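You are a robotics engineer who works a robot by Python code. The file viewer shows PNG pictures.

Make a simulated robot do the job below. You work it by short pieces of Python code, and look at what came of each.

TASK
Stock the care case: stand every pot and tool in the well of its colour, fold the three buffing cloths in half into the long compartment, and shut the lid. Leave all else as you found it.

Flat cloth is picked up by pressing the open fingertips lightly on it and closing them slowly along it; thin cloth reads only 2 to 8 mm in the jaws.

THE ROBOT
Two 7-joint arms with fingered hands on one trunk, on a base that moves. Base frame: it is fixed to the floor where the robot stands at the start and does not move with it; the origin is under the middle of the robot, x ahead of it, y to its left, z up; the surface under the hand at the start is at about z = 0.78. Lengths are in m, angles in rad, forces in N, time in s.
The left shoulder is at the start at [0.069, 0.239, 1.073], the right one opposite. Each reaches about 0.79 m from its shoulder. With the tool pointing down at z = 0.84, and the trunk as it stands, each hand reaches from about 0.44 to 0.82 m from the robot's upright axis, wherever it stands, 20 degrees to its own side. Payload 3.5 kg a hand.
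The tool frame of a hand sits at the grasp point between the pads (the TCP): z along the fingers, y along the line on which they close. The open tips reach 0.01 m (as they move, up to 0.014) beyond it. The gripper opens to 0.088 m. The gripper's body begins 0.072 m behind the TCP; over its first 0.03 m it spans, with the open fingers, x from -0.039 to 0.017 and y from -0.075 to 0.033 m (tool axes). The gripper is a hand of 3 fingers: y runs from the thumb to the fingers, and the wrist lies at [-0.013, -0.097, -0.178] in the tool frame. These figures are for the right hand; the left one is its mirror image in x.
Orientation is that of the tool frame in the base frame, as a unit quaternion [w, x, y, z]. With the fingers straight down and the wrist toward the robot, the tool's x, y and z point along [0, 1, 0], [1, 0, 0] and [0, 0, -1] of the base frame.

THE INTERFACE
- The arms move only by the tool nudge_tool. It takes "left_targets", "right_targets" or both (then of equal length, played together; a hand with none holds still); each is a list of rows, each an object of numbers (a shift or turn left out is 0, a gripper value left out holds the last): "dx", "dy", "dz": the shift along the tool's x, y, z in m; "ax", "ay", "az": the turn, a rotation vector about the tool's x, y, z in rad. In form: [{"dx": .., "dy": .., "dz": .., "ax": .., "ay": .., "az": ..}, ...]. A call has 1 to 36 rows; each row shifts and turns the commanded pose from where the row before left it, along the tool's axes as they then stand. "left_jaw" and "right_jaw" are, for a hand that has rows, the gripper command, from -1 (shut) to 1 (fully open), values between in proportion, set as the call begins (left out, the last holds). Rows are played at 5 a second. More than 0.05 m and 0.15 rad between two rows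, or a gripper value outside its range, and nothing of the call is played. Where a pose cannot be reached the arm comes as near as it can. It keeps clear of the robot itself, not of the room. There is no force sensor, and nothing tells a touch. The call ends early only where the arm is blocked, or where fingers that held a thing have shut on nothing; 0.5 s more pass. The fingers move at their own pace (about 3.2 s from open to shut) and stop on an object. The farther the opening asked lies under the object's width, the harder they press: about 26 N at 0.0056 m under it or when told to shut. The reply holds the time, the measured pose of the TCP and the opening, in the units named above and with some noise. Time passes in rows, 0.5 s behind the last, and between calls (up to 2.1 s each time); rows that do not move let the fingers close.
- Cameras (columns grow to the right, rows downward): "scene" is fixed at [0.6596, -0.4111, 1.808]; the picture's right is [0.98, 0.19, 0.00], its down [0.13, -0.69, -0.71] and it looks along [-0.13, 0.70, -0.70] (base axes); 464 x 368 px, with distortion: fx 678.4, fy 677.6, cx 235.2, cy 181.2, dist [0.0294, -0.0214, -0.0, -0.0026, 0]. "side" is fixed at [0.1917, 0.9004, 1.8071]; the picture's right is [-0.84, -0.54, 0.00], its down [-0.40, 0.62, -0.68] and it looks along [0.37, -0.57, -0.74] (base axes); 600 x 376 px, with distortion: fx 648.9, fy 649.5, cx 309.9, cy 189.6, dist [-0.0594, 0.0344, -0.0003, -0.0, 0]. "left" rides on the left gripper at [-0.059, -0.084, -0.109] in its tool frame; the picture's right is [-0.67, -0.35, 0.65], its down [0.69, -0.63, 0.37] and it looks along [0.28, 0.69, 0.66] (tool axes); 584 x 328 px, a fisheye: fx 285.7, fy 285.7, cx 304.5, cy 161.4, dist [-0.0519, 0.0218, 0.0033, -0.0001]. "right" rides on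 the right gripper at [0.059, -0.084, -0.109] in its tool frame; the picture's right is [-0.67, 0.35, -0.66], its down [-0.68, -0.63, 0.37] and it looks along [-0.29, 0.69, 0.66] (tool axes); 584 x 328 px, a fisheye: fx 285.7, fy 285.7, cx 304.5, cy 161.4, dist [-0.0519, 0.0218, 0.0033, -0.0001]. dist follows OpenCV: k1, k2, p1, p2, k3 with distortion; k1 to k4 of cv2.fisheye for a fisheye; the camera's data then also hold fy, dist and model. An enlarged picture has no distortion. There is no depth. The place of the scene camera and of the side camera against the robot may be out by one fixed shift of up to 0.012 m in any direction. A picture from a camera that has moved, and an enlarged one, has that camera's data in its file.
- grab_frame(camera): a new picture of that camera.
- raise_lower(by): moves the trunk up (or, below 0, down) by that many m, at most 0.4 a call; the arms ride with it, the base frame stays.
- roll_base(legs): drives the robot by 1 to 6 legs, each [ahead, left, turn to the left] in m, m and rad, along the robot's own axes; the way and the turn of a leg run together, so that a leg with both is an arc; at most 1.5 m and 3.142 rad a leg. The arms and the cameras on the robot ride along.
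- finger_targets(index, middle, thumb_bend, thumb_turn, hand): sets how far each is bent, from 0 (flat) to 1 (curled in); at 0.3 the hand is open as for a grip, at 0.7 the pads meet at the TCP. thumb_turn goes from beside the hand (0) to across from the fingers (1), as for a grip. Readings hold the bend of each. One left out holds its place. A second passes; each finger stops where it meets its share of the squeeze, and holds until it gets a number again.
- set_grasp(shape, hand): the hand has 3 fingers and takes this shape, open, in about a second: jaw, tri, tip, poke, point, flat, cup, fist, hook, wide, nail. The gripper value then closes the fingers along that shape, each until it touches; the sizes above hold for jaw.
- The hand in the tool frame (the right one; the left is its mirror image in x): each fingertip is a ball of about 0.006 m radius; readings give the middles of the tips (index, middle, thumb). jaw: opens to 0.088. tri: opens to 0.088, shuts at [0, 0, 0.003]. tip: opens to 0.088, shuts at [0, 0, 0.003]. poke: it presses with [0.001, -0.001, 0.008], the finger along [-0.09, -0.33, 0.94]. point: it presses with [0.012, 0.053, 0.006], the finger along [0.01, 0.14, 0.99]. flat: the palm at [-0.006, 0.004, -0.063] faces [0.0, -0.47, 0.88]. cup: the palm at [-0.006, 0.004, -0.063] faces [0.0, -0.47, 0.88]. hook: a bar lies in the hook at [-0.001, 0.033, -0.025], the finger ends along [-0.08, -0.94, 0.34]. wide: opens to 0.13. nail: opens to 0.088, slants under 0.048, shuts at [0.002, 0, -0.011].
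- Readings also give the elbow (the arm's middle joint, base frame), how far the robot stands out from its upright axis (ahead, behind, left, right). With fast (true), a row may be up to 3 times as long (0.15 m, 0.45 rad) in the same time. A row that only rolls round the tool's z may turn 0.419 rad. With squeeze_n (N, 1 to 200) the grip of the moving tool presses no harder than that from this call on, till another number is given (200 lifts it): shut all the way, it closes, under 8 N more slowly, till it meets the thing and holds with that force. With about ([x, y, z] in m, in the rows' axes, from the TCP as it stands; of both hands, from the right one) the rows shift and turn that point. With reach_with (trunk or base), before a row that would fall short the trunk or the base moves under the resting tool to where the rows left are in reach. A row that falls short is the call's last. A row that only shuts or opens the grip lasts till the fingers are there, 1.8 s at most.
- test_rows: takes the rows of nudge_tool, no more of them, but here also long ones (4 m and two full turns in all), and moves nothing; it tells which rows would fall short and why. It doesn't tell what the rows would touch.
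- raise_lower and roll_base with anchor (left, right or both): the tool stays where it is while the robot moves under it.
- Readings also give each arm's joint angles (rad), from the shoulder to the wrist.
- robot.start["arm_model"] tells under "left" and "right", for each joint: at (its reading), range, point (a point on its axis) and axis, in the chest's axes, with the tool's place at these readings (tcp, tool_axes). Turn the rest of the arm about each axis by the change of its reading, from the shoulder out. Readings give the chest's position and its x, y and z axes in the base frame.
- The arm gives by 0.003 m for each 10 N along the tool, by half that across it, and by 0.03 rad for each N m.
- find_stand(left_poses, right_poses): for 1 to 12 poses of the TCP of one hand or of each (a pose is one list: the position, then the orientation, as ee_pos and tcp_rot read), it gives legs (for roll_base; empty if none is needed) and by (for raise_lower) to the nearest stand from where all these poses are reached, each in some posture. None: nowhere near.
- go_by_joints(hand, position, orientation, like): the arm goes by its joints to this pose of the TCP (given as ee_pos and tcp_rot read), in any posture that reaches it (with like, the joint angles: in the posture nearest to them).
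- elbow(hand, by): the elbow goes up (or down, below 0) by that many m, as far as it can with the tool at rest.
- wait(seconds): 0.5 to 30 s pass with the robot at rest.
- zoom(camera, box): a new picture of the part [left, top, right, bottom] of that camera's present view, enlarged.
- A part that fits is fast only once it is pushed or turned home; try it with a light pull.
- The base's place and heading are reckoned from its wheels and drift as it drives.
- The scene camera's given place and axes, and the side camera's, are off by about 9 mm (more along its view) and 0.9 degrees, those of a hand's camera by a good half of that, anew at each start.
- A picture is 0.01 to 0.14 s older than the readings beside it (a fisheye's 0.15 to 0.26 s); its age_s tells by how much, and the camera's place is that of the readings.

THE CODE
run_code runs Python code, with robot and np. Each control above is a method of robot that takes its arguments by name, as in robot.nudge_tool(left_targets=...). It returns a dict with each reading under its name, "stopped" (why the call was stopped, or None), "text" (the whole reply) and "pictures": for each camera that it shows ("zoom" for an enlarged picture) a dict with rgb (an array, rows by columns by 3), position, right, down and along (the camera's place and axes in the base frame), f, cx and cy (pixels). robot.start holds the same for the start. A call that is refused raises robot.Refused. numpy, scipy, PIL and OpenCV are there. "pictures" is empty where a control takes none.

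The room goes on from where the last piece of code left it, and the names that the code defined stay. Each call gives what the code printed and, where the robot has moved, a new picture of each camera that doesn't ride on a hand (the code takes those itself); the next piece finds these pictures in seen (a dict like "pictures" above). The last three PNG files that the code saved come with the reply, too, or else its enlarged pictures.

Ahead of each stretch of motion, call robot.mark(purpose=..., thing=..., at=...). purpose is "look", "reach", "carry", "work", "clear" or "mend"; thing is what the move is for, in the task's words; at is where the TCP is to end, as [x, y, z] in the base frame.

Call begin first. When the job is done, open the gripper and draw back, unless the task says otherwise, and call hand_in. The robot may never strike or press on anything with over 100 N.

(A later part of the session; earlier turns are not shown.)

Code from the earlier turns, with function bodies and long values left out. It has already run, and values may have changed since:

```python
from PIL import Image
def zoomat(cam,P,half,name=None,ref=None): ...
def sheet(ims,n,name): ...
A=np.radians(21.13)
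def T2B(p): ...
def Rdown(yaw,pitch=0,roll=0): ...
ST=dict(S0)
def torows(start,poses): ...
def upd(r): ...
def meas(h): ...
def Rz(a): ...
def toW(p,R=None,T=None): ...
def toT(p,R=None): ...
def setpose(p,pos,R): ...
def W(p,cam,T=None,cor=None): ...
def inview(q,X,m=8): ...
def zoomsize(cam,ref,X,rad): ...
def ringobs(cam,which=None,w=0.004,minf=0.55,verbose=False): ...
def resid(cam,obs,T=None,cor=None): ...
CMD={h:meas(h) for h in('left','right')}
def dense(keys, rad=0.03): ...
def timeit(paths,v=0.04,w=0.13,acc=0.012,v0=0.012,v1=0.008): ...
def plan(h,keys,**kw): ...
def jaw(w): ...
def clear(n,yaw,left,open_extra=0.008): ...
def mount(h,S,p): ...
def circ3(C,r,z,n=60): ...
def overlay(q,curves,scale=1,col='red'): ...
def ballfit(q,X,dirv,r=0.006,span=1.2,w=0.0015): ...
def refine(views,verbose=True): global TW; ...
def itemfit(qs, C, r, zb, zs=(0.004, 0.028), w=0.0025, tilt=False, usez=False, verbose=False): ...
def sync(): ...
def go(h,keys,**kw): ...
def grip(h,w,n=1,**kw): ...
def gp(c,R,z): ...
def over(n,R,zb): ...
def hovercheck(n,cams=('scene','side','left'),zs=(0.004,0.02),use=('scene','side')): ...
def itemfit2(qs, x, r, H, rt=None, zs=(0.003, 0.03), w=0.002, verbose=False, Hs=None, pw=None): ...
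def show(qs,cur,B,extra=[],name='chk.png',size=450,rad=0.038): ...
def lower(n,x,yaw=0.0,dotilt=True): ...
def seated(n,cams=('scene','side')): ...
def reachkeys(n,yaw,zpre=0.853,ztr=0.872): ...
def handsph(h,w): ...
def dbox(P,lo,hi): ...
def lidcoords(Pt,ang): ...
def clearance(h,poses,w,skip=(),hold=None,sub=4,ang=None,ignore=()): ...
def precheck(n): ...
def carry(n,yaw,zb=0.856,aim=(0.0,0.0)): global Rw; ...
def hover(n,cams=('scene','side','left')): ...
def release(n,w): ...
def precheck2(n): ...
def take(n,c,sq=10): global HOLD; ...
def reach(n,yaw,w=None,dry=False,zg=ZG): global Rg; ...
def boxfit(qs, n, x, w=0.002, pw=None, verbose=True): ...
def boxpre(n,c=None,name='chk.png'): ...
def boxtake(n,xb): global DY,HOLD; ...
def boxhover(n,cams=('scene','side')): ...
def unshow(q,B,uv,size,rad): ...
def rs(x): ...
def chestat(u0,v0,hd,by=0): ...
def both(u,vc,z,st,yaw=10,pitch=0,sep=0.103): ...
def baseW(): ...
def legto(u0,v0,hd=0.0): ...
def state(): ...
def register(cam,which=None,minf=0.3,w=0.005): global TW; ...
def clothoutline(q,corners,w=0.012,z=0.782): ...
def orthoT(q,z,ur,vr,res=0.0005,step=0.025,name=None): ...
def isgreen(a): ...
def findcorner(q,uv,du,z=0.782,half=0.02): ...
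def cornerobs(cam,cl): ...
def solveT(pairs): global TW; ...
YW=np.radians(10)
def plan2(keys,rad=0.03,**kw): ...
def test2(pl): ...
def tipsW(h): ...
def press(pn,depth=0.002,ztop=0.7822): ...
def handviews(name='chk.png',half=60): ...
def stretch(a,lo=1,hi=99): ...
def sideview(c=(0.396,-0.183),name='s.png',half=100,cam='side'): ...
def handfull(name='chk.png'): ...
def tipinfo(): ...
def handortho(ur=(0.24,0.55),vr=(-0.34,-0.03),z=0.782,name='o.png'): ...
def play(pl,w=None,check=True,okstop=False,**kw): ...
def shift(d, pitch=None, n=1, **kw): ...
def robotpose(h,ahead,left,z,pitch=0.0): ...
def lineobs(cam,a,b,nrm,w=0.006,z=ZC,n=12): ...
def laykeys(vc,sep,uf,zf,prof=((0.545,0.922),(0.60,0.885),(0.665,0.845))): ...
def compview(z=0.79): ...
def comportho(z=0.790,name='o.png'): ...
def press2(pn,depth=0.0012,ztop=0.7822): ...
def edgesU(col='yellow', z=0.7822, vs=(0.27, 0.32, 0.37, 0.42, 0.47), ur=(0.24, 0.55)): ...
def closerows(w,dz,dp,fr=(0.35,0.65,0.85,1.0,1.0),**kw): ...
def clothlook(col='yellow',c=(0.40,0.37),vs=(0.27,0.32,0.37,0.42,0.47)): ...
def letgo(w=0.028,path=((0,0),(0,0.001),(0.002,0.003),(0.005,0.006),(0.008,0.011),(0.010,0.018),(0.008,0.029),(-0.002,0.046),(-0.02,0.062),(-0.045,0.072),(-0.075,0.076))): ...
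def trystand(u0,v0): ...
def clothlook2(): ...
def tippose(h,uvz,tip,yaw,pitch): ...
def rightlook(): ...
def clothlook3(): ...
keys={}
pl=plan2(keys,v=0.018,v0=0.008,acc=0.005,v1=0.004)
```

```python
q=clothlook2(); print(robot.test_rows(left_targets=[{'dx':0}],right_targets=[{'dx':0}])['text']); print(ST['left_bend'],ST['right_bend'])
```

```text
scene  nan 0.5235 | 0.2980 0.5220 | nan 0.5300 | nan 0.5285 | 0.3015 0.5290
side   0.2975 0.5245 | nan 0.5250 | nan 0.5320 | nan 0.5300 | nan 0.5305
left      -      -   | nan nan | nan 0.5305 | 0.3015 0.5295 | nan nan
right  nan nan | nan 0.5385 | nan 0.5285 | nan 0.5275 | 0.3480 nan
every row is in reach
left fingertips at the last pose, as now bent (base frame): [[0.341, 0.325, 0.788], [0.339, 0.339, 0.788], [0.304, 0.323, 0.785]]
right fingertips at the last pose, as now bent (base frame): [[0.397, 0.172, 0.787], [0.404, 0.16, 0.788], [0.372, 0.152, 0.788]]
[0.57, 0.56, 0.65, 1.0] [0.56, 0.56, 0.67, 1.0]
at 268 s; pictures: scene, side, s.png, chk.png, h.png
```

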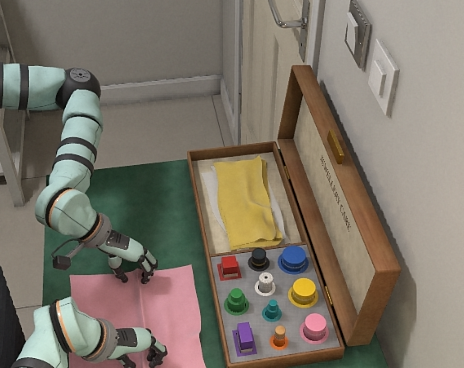

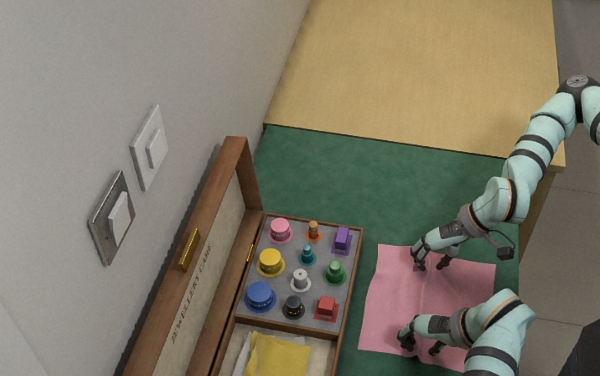

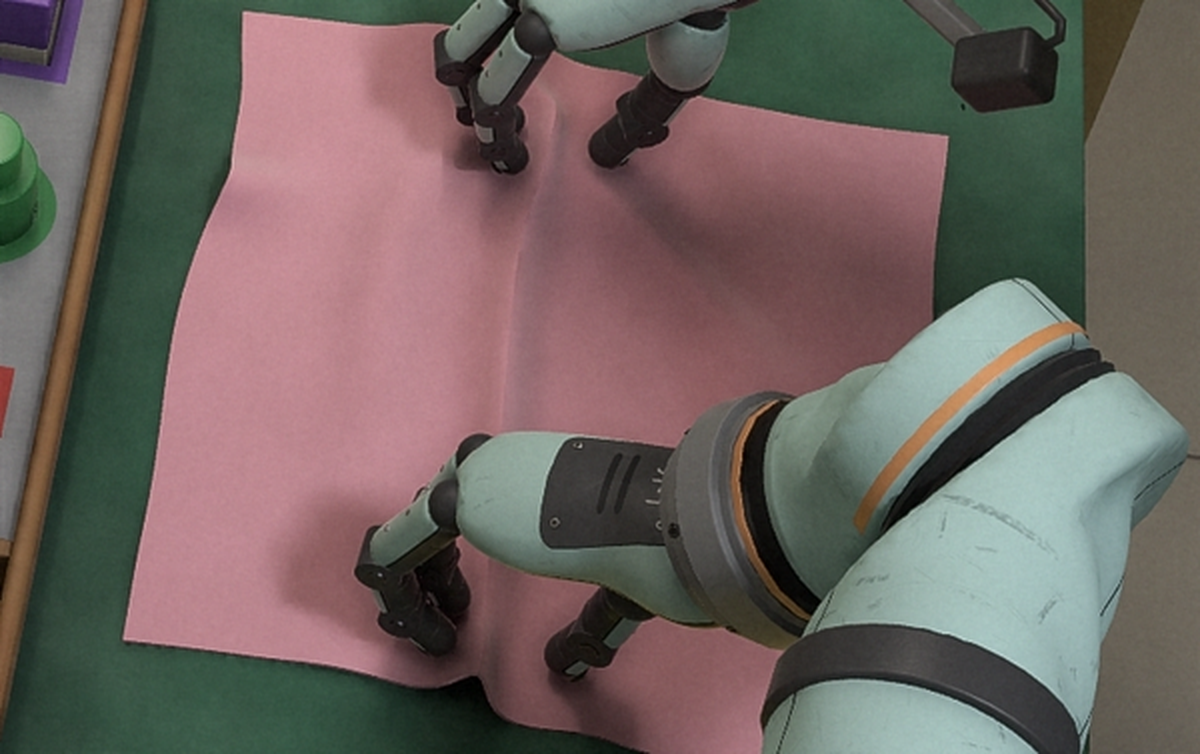

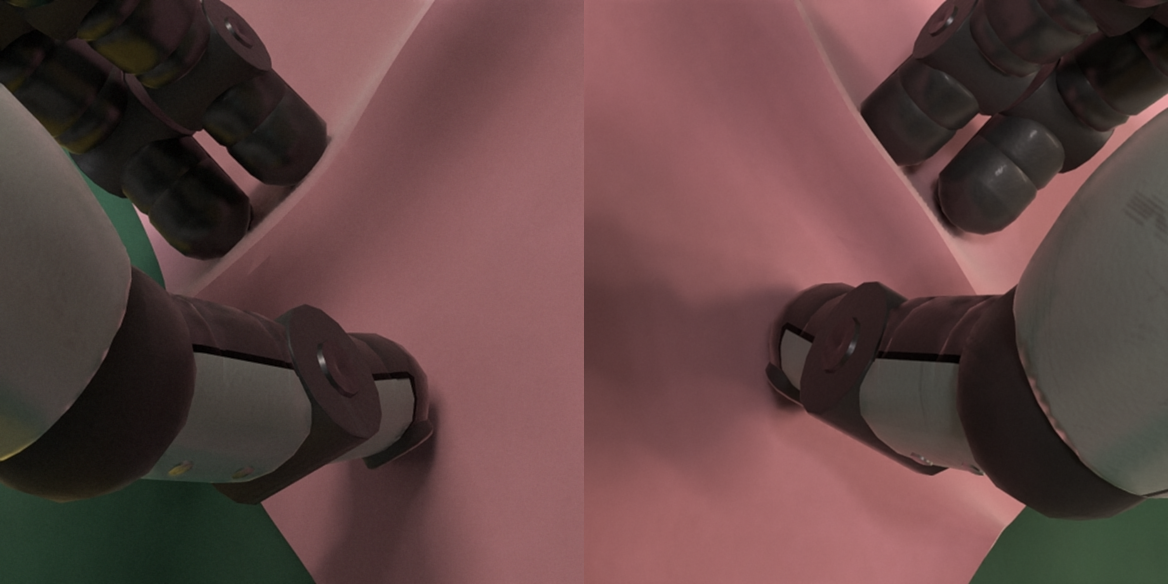

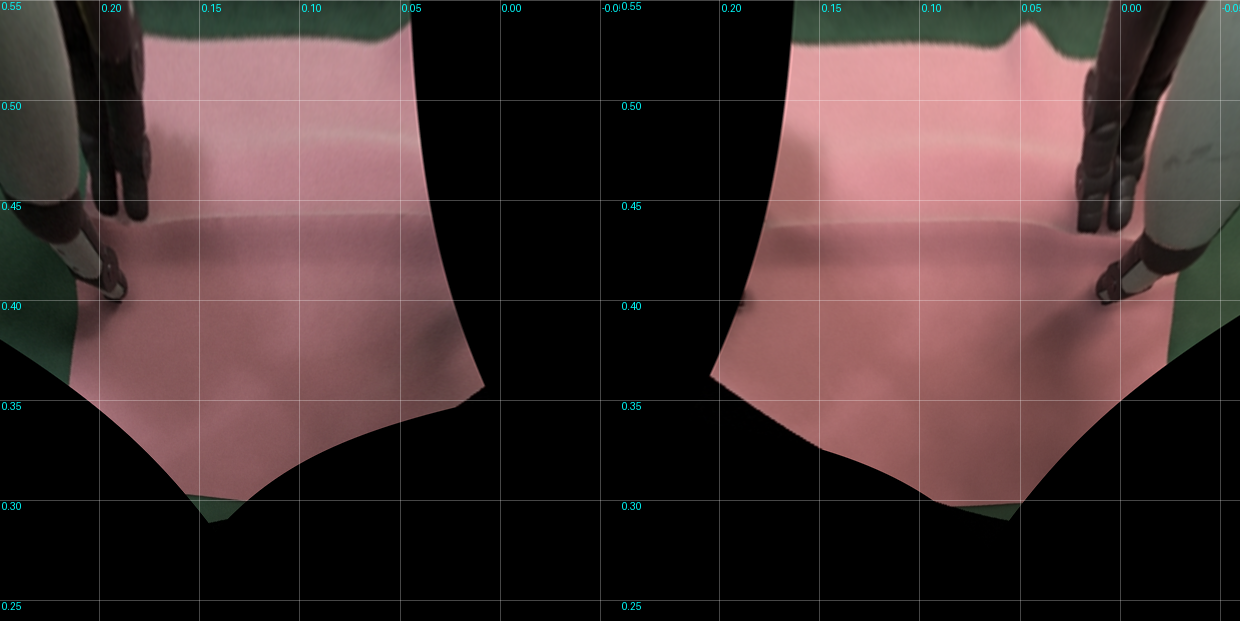

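```python
shift({'left':[0.003,0,0.0001],'right':[0.001,0,-0.0009]},{'left':-0.065,'right':-0.03},n=2,okstop=True); tipinfo(); print(tipsW('left'),tipsW('right'))
r=upd(robot.finger_targets(index=0.66,middle=0.66,hand='left'))
r=upd(robot.finger_targets(index=0.66,middle=0.66,hand='right')); tipinfo(); print(tipsW('left'),tipsW('right'))
```

```text
left 2 rows t 269.2 tcpT [0.421  0.1877 0.7916] err mm [ 0.7 -0.  -1.2] rot [ 0.003 -0.006 -0.003] w 0.0191 elbow [0.35 0.5  1.  ]
right 2 rows t 269.2 tcpT [0.4143 0.0079 0.7908] err mm [0.6 0.  0.5] rot [-0.002 -0.004 -0.   ] w 0.0163 elbow [ 0.19 -0.27  1.01]
left 0.0191 [[-0.0054, 0.0192, 0.003], [0.0099, 0.0214, 0.0022], [-0.0005, -0.0124, 0.004]] bottoms [0.7822 0.7829 0.7819]
right 0.0163 [[0.005, 0.0207, 0.0045], [-0.009, 0.0213, 0.003], [0.0016, -0.0103, 0.0028]] bottoms [0.7802 0.7817 0.7821]
[[0.4389 0.179  0.7882]
 [0.4438 0.1936 0.7889]
 [0.4086 0.1894 0.7879]] [[0.4338 0.0164 0.7862]
 [0.4369 0.0028 0.7877]
 [0.4039 0.0077 0.7881]]
left 0.0106 [[-0.0056, 0.0161, 0.0057], [0.0097, 0.0099, 0.0035], [-0.0003, -0.0095, 0.0026]] bottoms [0.7807 0.7829 0.7842]
right 0.0067 [[0.005, 0.0118, 0.0032], [-0.0091, 0.0103, 0.0035], [0.0016, -0.0103, 0.0028]] bottoms [0.782  0.7817 0.7825]
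[[0.4381 0.1796 0.7867]
 [0.4348 0.1958 0.7889]
 [0.4139 0.1893 0.7902]] [[0.4256 0.0151 0.788 ]
 [0.4266 0.001  0.7877]
 [0.4044 0.0079 0.7885]]
at 271 s; pictures: scene, side
```

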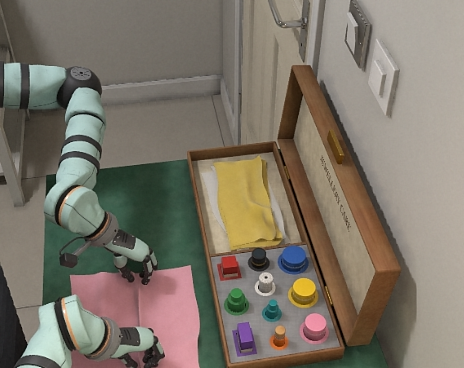

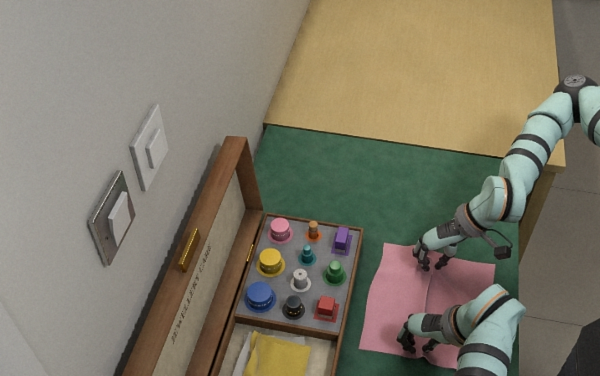

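```python
q=clothlook2(); print(robot.test_rows(left_targets=[{'dx':0}],right_targets=[{'dx':0}])['text']); print(ST['left_bend'],ST['right_bend'])
```

```text
scene  nan 0.5135 | nan 0.5195 | nan 0.5275 | nan 0.5255 | 0.3020 0.5265
side   0.2990 0.5150 | nan 0.5225 | nan 0.5290 | nan 0.5275 | nan 0.5285
left      -      -   | nan nan | nan 0.5280 | 0.3030 0.5265 | nan nan
right  nan nan | nan 0.5290 | nan 0.5260 | nan 0.5250 | 0.3460 nan
every row is in reach
left fingertips at the last pose, as now bent (base frame): [[0.339, 0.324, 0.785], [0.331, 0.338, 0.787], [0.314, 0.324, 0.787]]
right fingertips at the last pose, as now bent (base frame): [[0.39, 0.168, 0.786], [0.396, 0.155, 0.787], [0.374, 0.153, 0.787]]
[0.59, 0.66, 0.68, 1.0] [0.64, 0.66, 0.67, 1.0]
at 271 s; pictures: scene, side, s.png, chk.png, h.png
```

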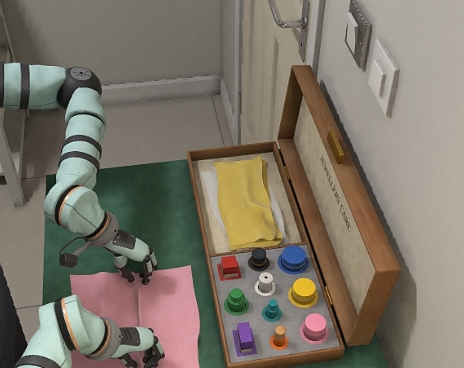

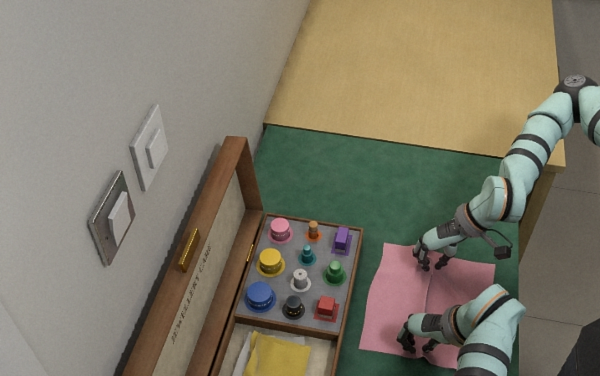

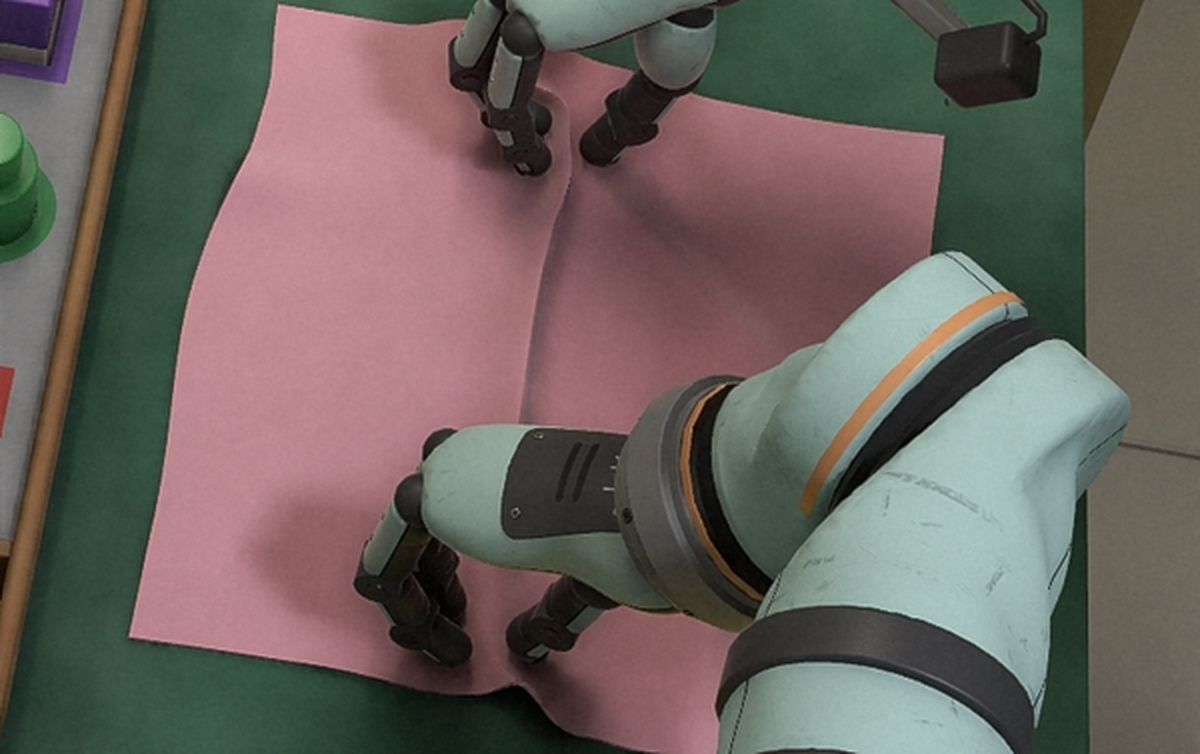

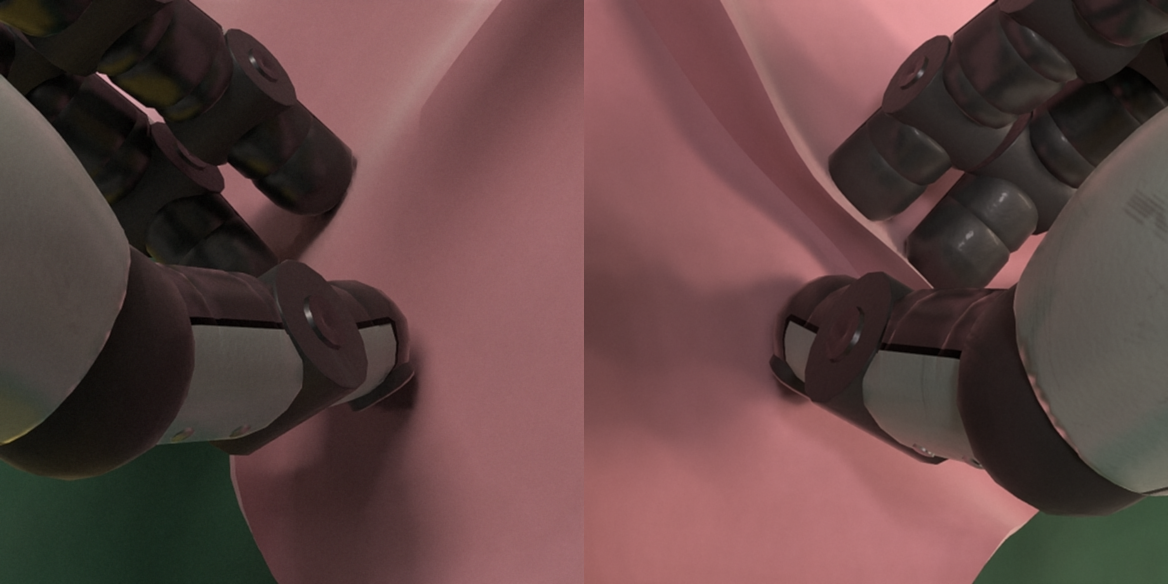

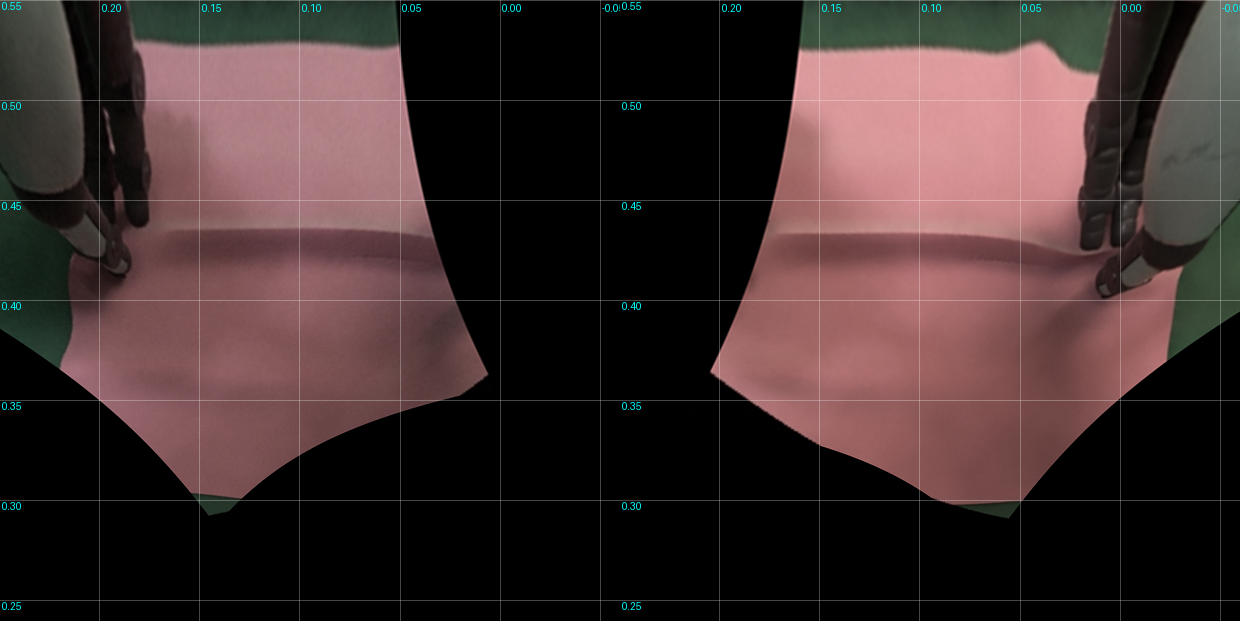

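```python
print(robot.test_rows(left_targets=[{'dx':0}],right_targets=[{'dx':0}])['text']); state(); tipinfo()
ims=[]
for cam,h in(('side','left'),('side','right'),('scene','left')):
    ref=W(robot.grab_frame(camera=cam)['pictures'][cam],cam)
    ims.append(Image.fromarray(zoomat(cam,toW(meas(h)[0]),45,ref=ref)['rgb']).resize((700,480)))
sheet(ims,2,'chk.png'); handfull('h.png')
```

```text
every row is in reach
left fingertips at the last pose, as now bent (base frame): [[0.339, 0.324, 0.785], [0.331, 0.338, 0.787], [0.314, 0.324, 0.787]]
right fingertips at the last pose, as now bent (base frame): [[0.39, 0.168, 0.786], [0.396, 0.155, 0.787], [0.374, 0.153, 0.787]]
base [-0.0412  0.2274] 0.0036 chest 1.0767 t 271.0
left [0.4234 0.1879 0.7926] yaw -10.1 w 0.0106 q [1.496, 0.503, -1.391, 1.932, 1.22, -1.815, 2.183] el [0.35  0.503 1.006]
right [0.4149 0.0081 0.7912] yaw 10.1 w 0.0067 q [0.85, 1.326, -0.908, 2.334, 1.023, -1.36, 1.555] el [ 0.187 -0.272  1.014]
left 0.0106 [[-0.0056, 0.0161, 0.0057], [0.0097, 0.0099, 0.0035], [-0.0003, -0.0095, 0.0026]] bottoms [0.7807 0.7829 0.7842]
right 0.0067 [[0.005, 0.0118, 0.0032], [-0.0091, 0.0103, 0.0035], [0.0016, -0.0103, 0.0028]] bottoms [0.782  0.7817 0.7825]
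at 271 s; pictures: scene, side, chk.png, h.png
```

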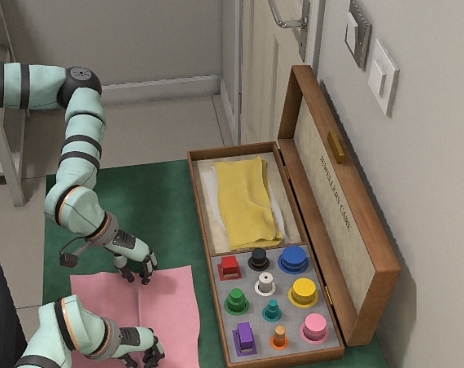

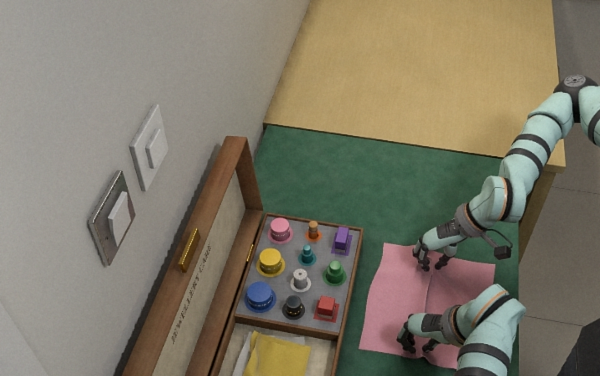

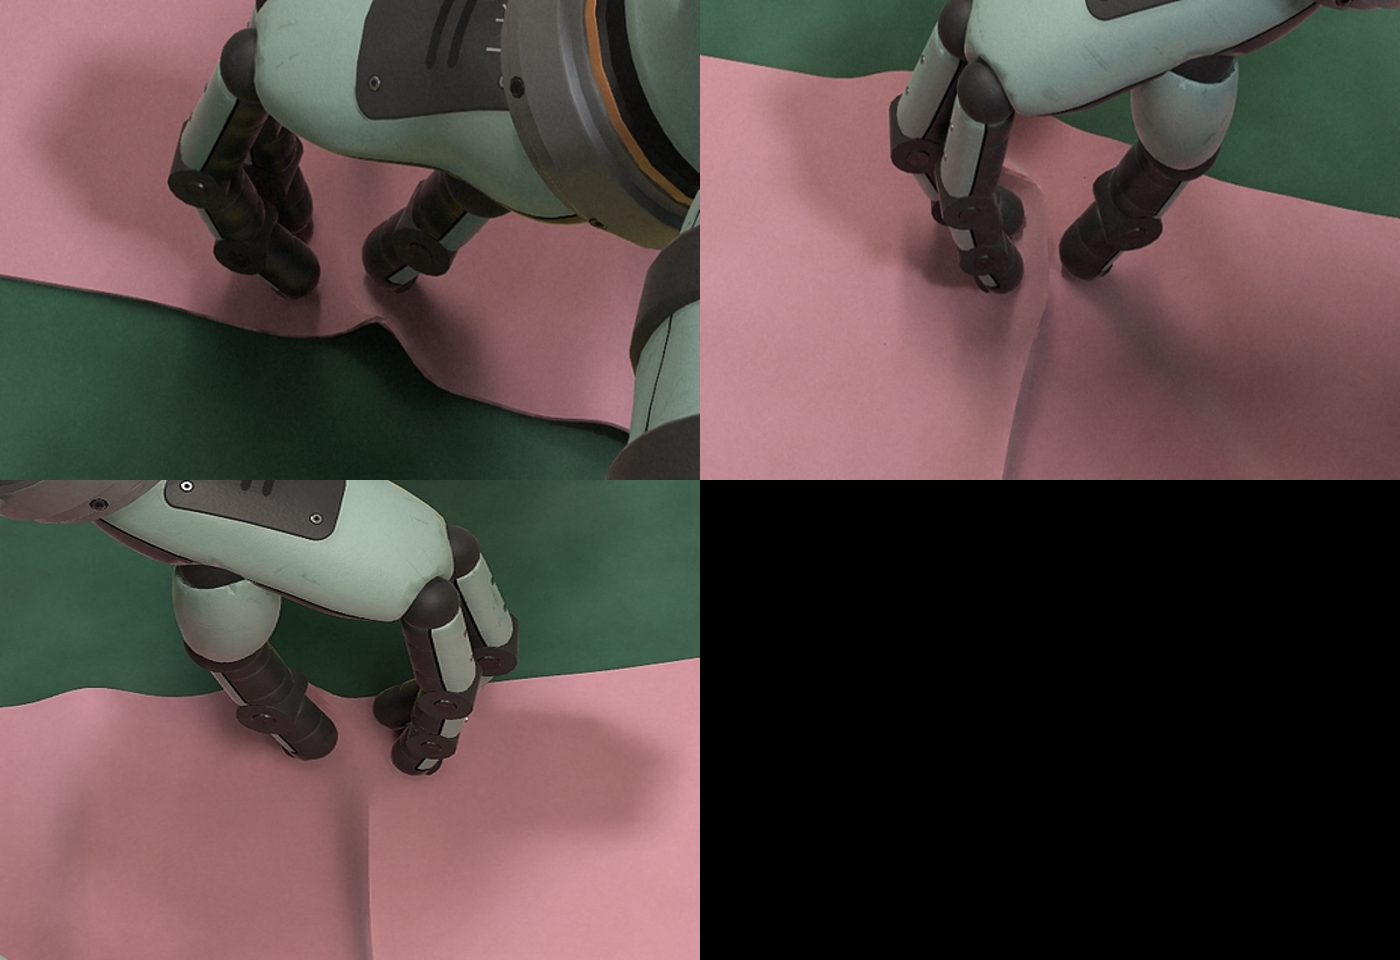

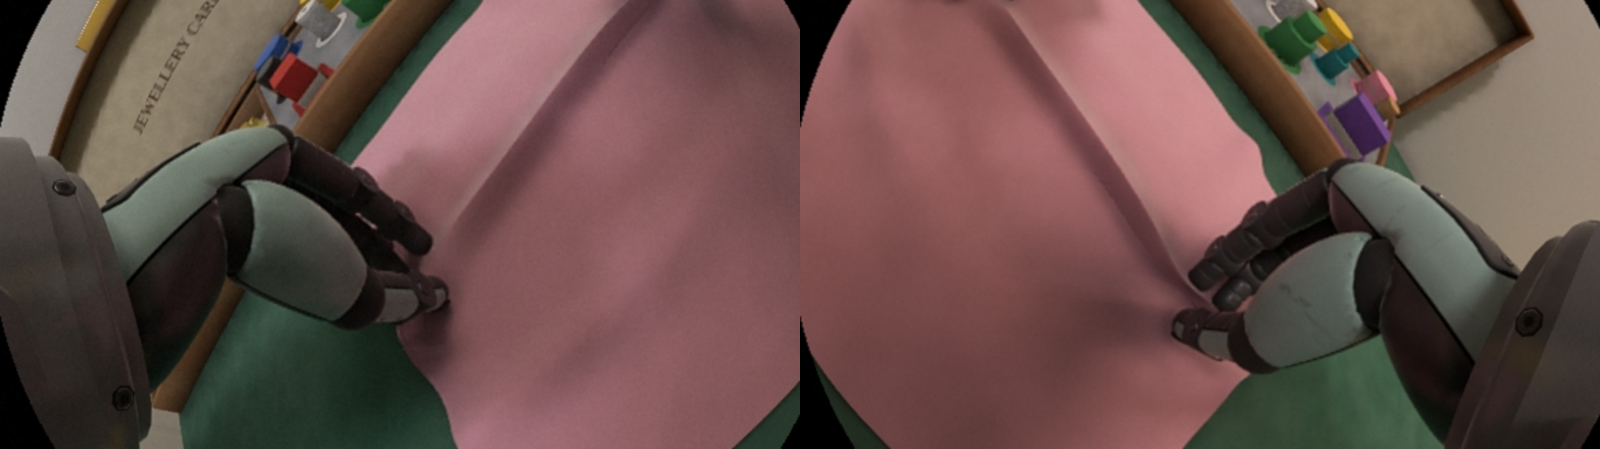

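```python
sync(); robot.mark(purpose='mend',thing='pink buffing cloth (pinch its midline)',at=[float(x) for x in T2B([0.415,0.181,0.791])])
P,R=toW(*meas('left')); R1=Rdown(A-YW,0.0)
pl={'left':[toT(P+[0,0,0.005],R),toT(P+[0,0,0.012],R)],'right':[CMD['right']]*2}
play(pl,w={'right':0.002},okstop=True,squeeze_n=15)
sync(); P,R=toW(*meas('left')); Pt=T2B([0.415,0.181,0.803])
pl={'left':[toT(P+(Pt-P)*t,R1) for t in(0.2,0.45,0.7,0.9,1,1,1,1)]}
play(pl,w={'left':0.062},okstop=True); tipinfo(); print(tipsW('left'),tipsW('right'))
q=clothlook2()
```

```text
left 2 rows t 271.9 tcpT [0.4216 0.1882 0.8024] err mm [-1.7 -0.4 -2.2] rot [ 0.001  0.007 -0.003] w 0.0053 elbow [0.35 0.5  1.01]
right 2 rows t 271.9 tcpT [0.4144 0.0084 0.7904] err mm [-0.5  0.1 -0.8] rot [0. 0. 0.] w 0.0053 elbow [ 0.19 -0.27  1.01]
left 8 rows t 274.0 tcpT [0.4151 0.1808 0.8023] err mm [ 0.2 -0.1 -0.7] rot [0.001 0.002 0.005] w 0.0646 elbow [0.35 0.49 1.01]
left 0.0646 [[-0.0053, 0.0365, 0.0039], [0.0089, 0.0369, 0.0035], [0.0001, -0.037, 0.003]] bottoms [0.7924 0.7928 0.7934]
right 0.0039 [[0.0052, 0.0063, 0.004], [-0.0087, 0.0068, 0.0029], [0.0001, -0.0051, 0.0011]] bottoms [0.7805 0.7816 0.7834]
[[0.4502 0.1694 0.7984]
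 [0.453  0.1833 0.7988]
 [0.3787 0.1871 0.7994]] [[0.42   0.0145 0.7865]
 [0.4229 0.0009 0.7876]
 [0.4097 0.0075 0.7894]]
scene  nan 0.5070 | nan 0.5135 | nan 0.5210 | nan 0.5195 | 0.3020 0.5200
side   0.2990 0.5090 | nan 0.5165 | nan 0.5235 | nan 0.5210 | nan 0.5215
left   0.3525 nan | nan 0.5230 | nan 0.5220 | 0.3030 0.5205 | nan nan
right  nan nan | nan 0.5210 | nan 0.5200 | nan 0.5180 | 0.3410 nan
at 274 s; pictures: scene, side, s.png, chk.png, h.png
```

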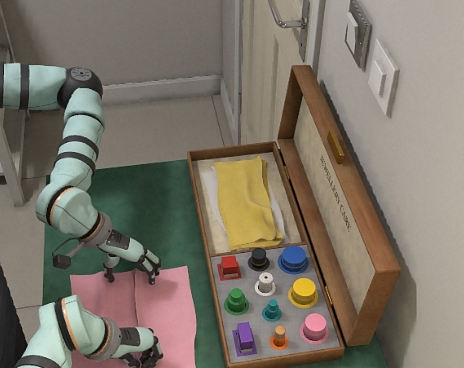

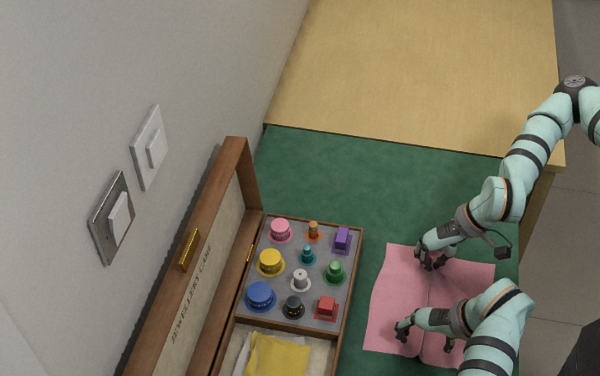

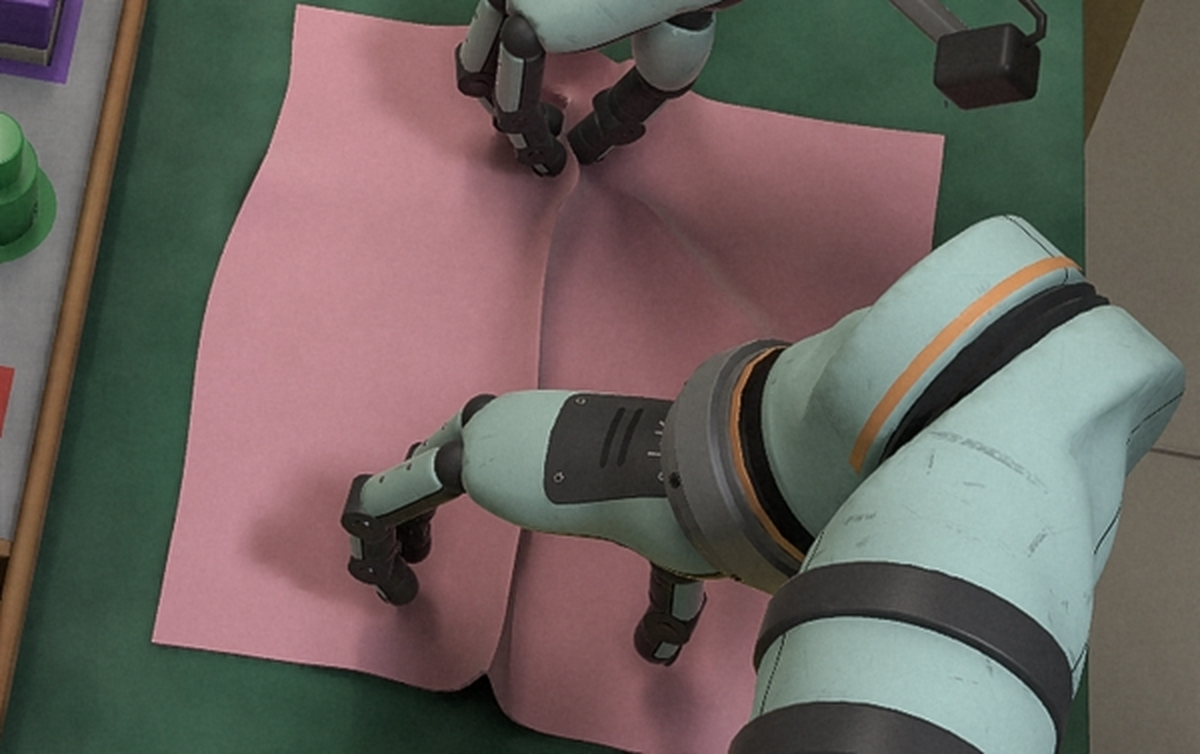

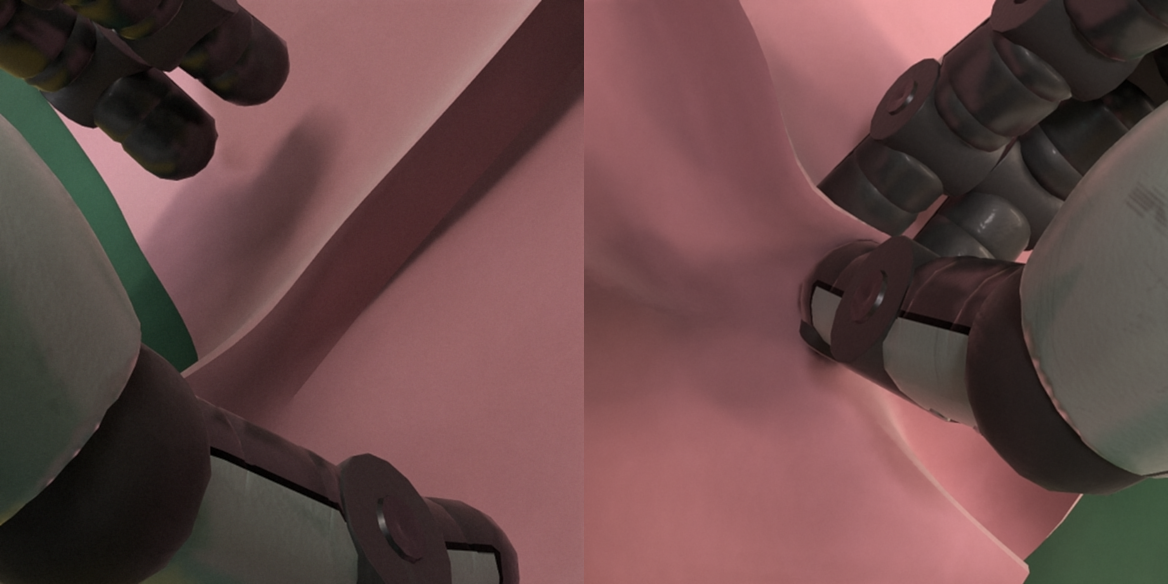

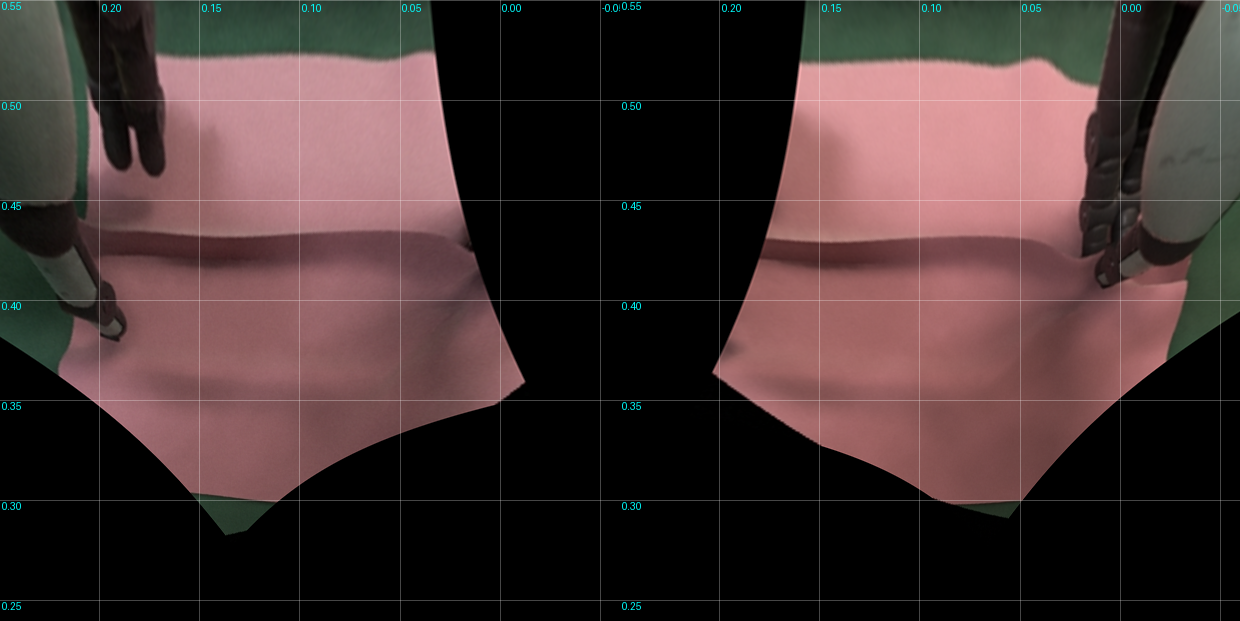

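```python
sync(); P,R=toW(*meas('left')); R1=Rdown(A-YW,0.037)
pl={'left':[toT(T2B([u,0.183,z]),R1) for u,z in((0.417,0.802),(0.419,0.802),(0.4205,0.8015),(0.4215,0.8005),(0.4215,0.799),(0.4215,0.796),(0.4215,0.793),(0.4215,0.7913))]}
play(pl,w={'left':0.032},okstop=True,squeeze_n=20); tipinfo()
r=upd(robot.finger_targets(thumb_bend=0.69,hand='left')); tipinfo(); print(tipsW('left'),tipsW('right'))
```

```text
left 8 rows t 276.2 tcpT [0.422  0.1828 0.7919] err mm [ 0.5 -0.   0.6] rot [ 0.002  0.003 -0.002] w 0.0306 elbow [0.35 0.5  1.  ]
left 0.0306 [[-0.0046, 0.0207, 0.0028], [0.0086, 0.0221, 0.0031], [-0.0003, -0.0224, 0.0018]] bottoms [0.7838 0.7836 0.7833]
right 0.0034 [[0.0052, 0.0063, 0.004], [-0.0089, 0.0069, 0.0027], [-0.0005, -0.0054, 0.0014]] bottoms [0.7804 0.7817 0.783 ]
left 0.0178 [[-0.0046, 0.0207, 0.0028], [0.0086, 0.0221, 0.0031], [-0.0016, -0.011, 0.0039]] bottoms [0.7844 0.7842 0.7822]
right 0.0 [[0.0046, 0.0061, 0.0037], [-0.0105, 0.0064, 0.003], [-0.0011, -0.0063, 0.003]] bottoms [0.7813 0.782  0.782 ]
[[0.4404 0.1751 0.7904]
 [0.4441 0.1879 0.7902]
 [0.4098 0.1836 0.7882]] [[ 0.4197  0.0142  0.7873]
 [ 0.4226 -0.0006  0.788 ]
 [ 0.4085  0.0064  0.788 ]]
at 277 s; pictures: scene, side
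```

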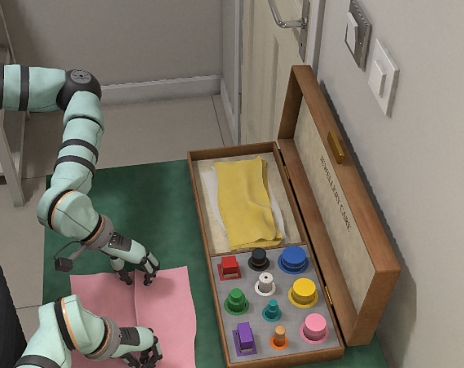

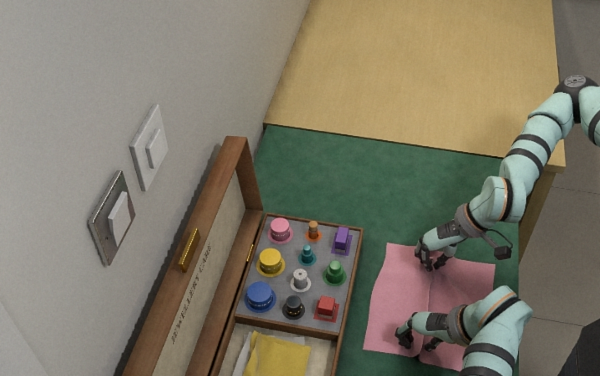

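```python
q=clothlook2(); print(robot.test_rows(left_targets=[{'dx':0}],right_targets=[{'dx':0}])['text']); print(ST['left_bend'],ST['right_bend'])
```

```text
scene  nan 0.5070 | nan 0.5135 | nan 0.5210 | nan 0.5190 | 0.3020 0.5195
side   0.2990 0.5090 | nan 0.5165 | nan 0.5230 | nan 0.5205 | nan 0.5210
left      -      -   | nan 0.5235 | nan 0.5220 | 0.3030 0.5200 | nan nan
right  nan nan | nan 0.5215 | nan 0.5200 | nan 0.5185 | nan nan
every row is in reach
left fingertips at the last pose, as now bent (base frame): [[0.346, 0.322, 0.789], [0.344, 0.336, 0.789], [0.314, 0.319, 0.787]]
right fingertips at the last pose, as now bent (base frame): [[0.385, 0.164, 0.786], [0.393, 0.152, 0.787], [0.377, 0.153, 0.787]]
[0.56, 0.55, 0.69, 1.0] [0.69, 0.7, 0.7, 1.0]
at 277 s; pictures: scene, side, s.png, chk.png, h.png
```

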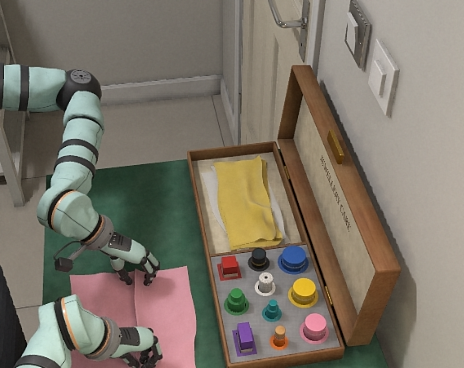

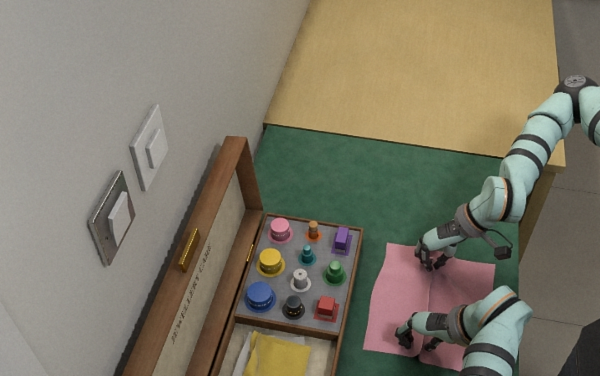

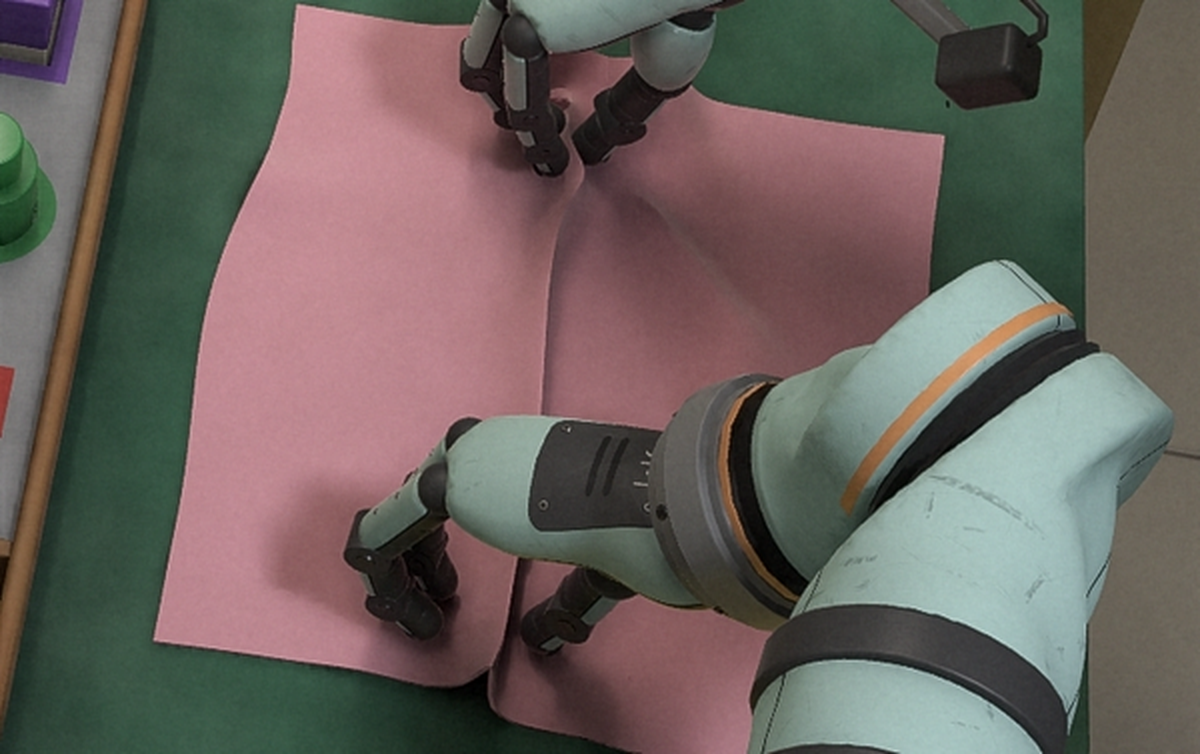

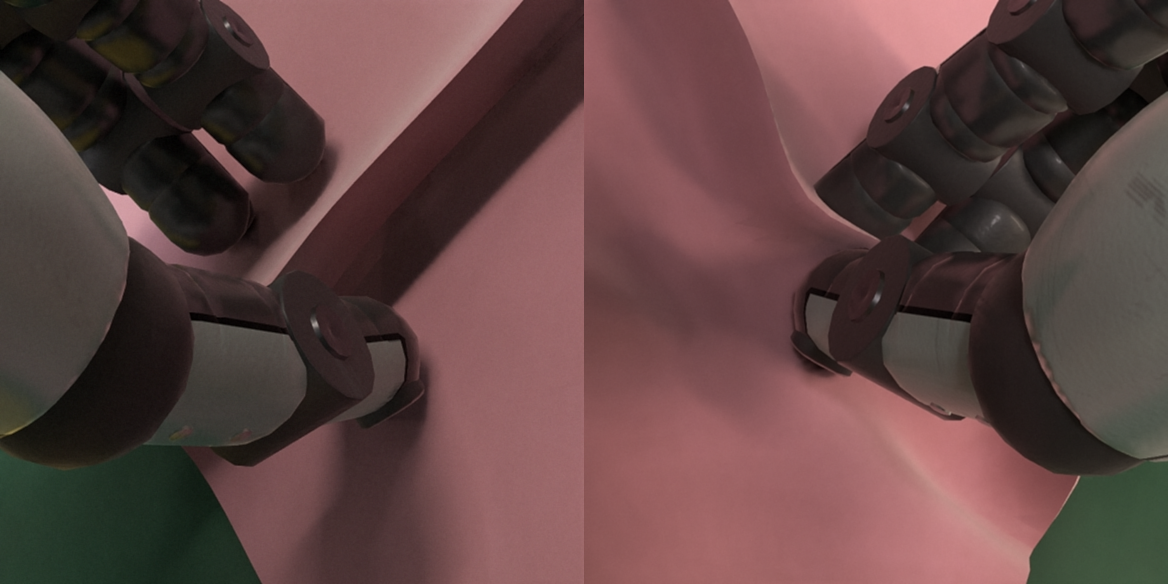

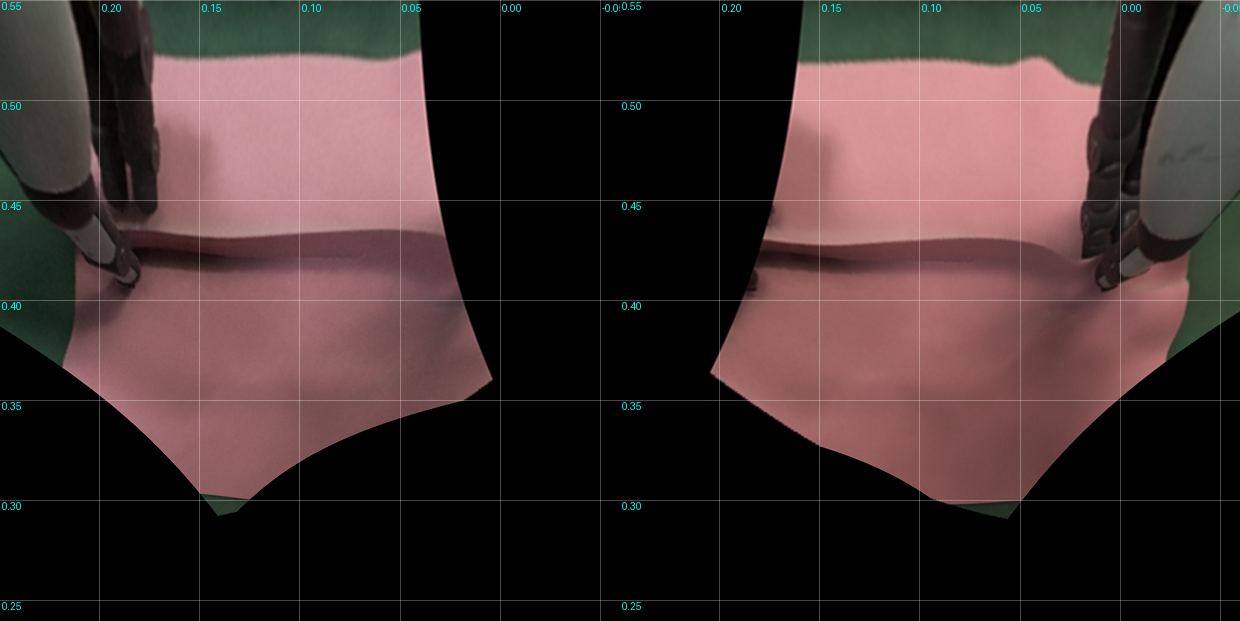

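```python
shift({'left':[0.002,0,-0.0002]},{'left':-0.03},okstop=True)
grip('left',0.002,squeeze_n=15,okstop=True); tipinfo(); print(tipsW('left'),tipsW('right'))
```

```text
left 1 rows t 277.8 tcpT [0.4229 0.1834 0.7919] err mm [ 0.1  0.2 -0.4] rot [ 0.    -0.002 -0.   ] w 0.0175 elbow [0.35 0.5  1.  ]
left 1 rows t 279.5 tcpT [0.4234 0.1833 0.791 ] err mm [ 0.5  0.1 -0.9] rot [-0.001 -0.002 -0.   ] w 0.0042 elbow [0.35 0.5  1.  ]
left 0.0042 [[-0.0047, 0.0069, 0.003], [0.0088, 0.0093, 0.0019], [0.0, -0.0039, 0.0008]] bottoms [0.7821 0.7832 0.7842]
right 0.0 [[0.0049, 0.0049, 0.0037], [-0.009, 0.0062, 0.0028], [-0.0011, -0.0063, 0.003]] bottoms [0.7812 0.7821 0.7819]
[[0.4294 0.1774 0.7881]
 [0.4342 0.1903 0.7892]
 [0.4196 0.184  0.7902]] [[0.4187 0.0143 0.7872]
 [0.4224 0.0008 0.7881]
 [0.4087 0.0064 0.7879]]
at 280 s; pictures: scene, side
```

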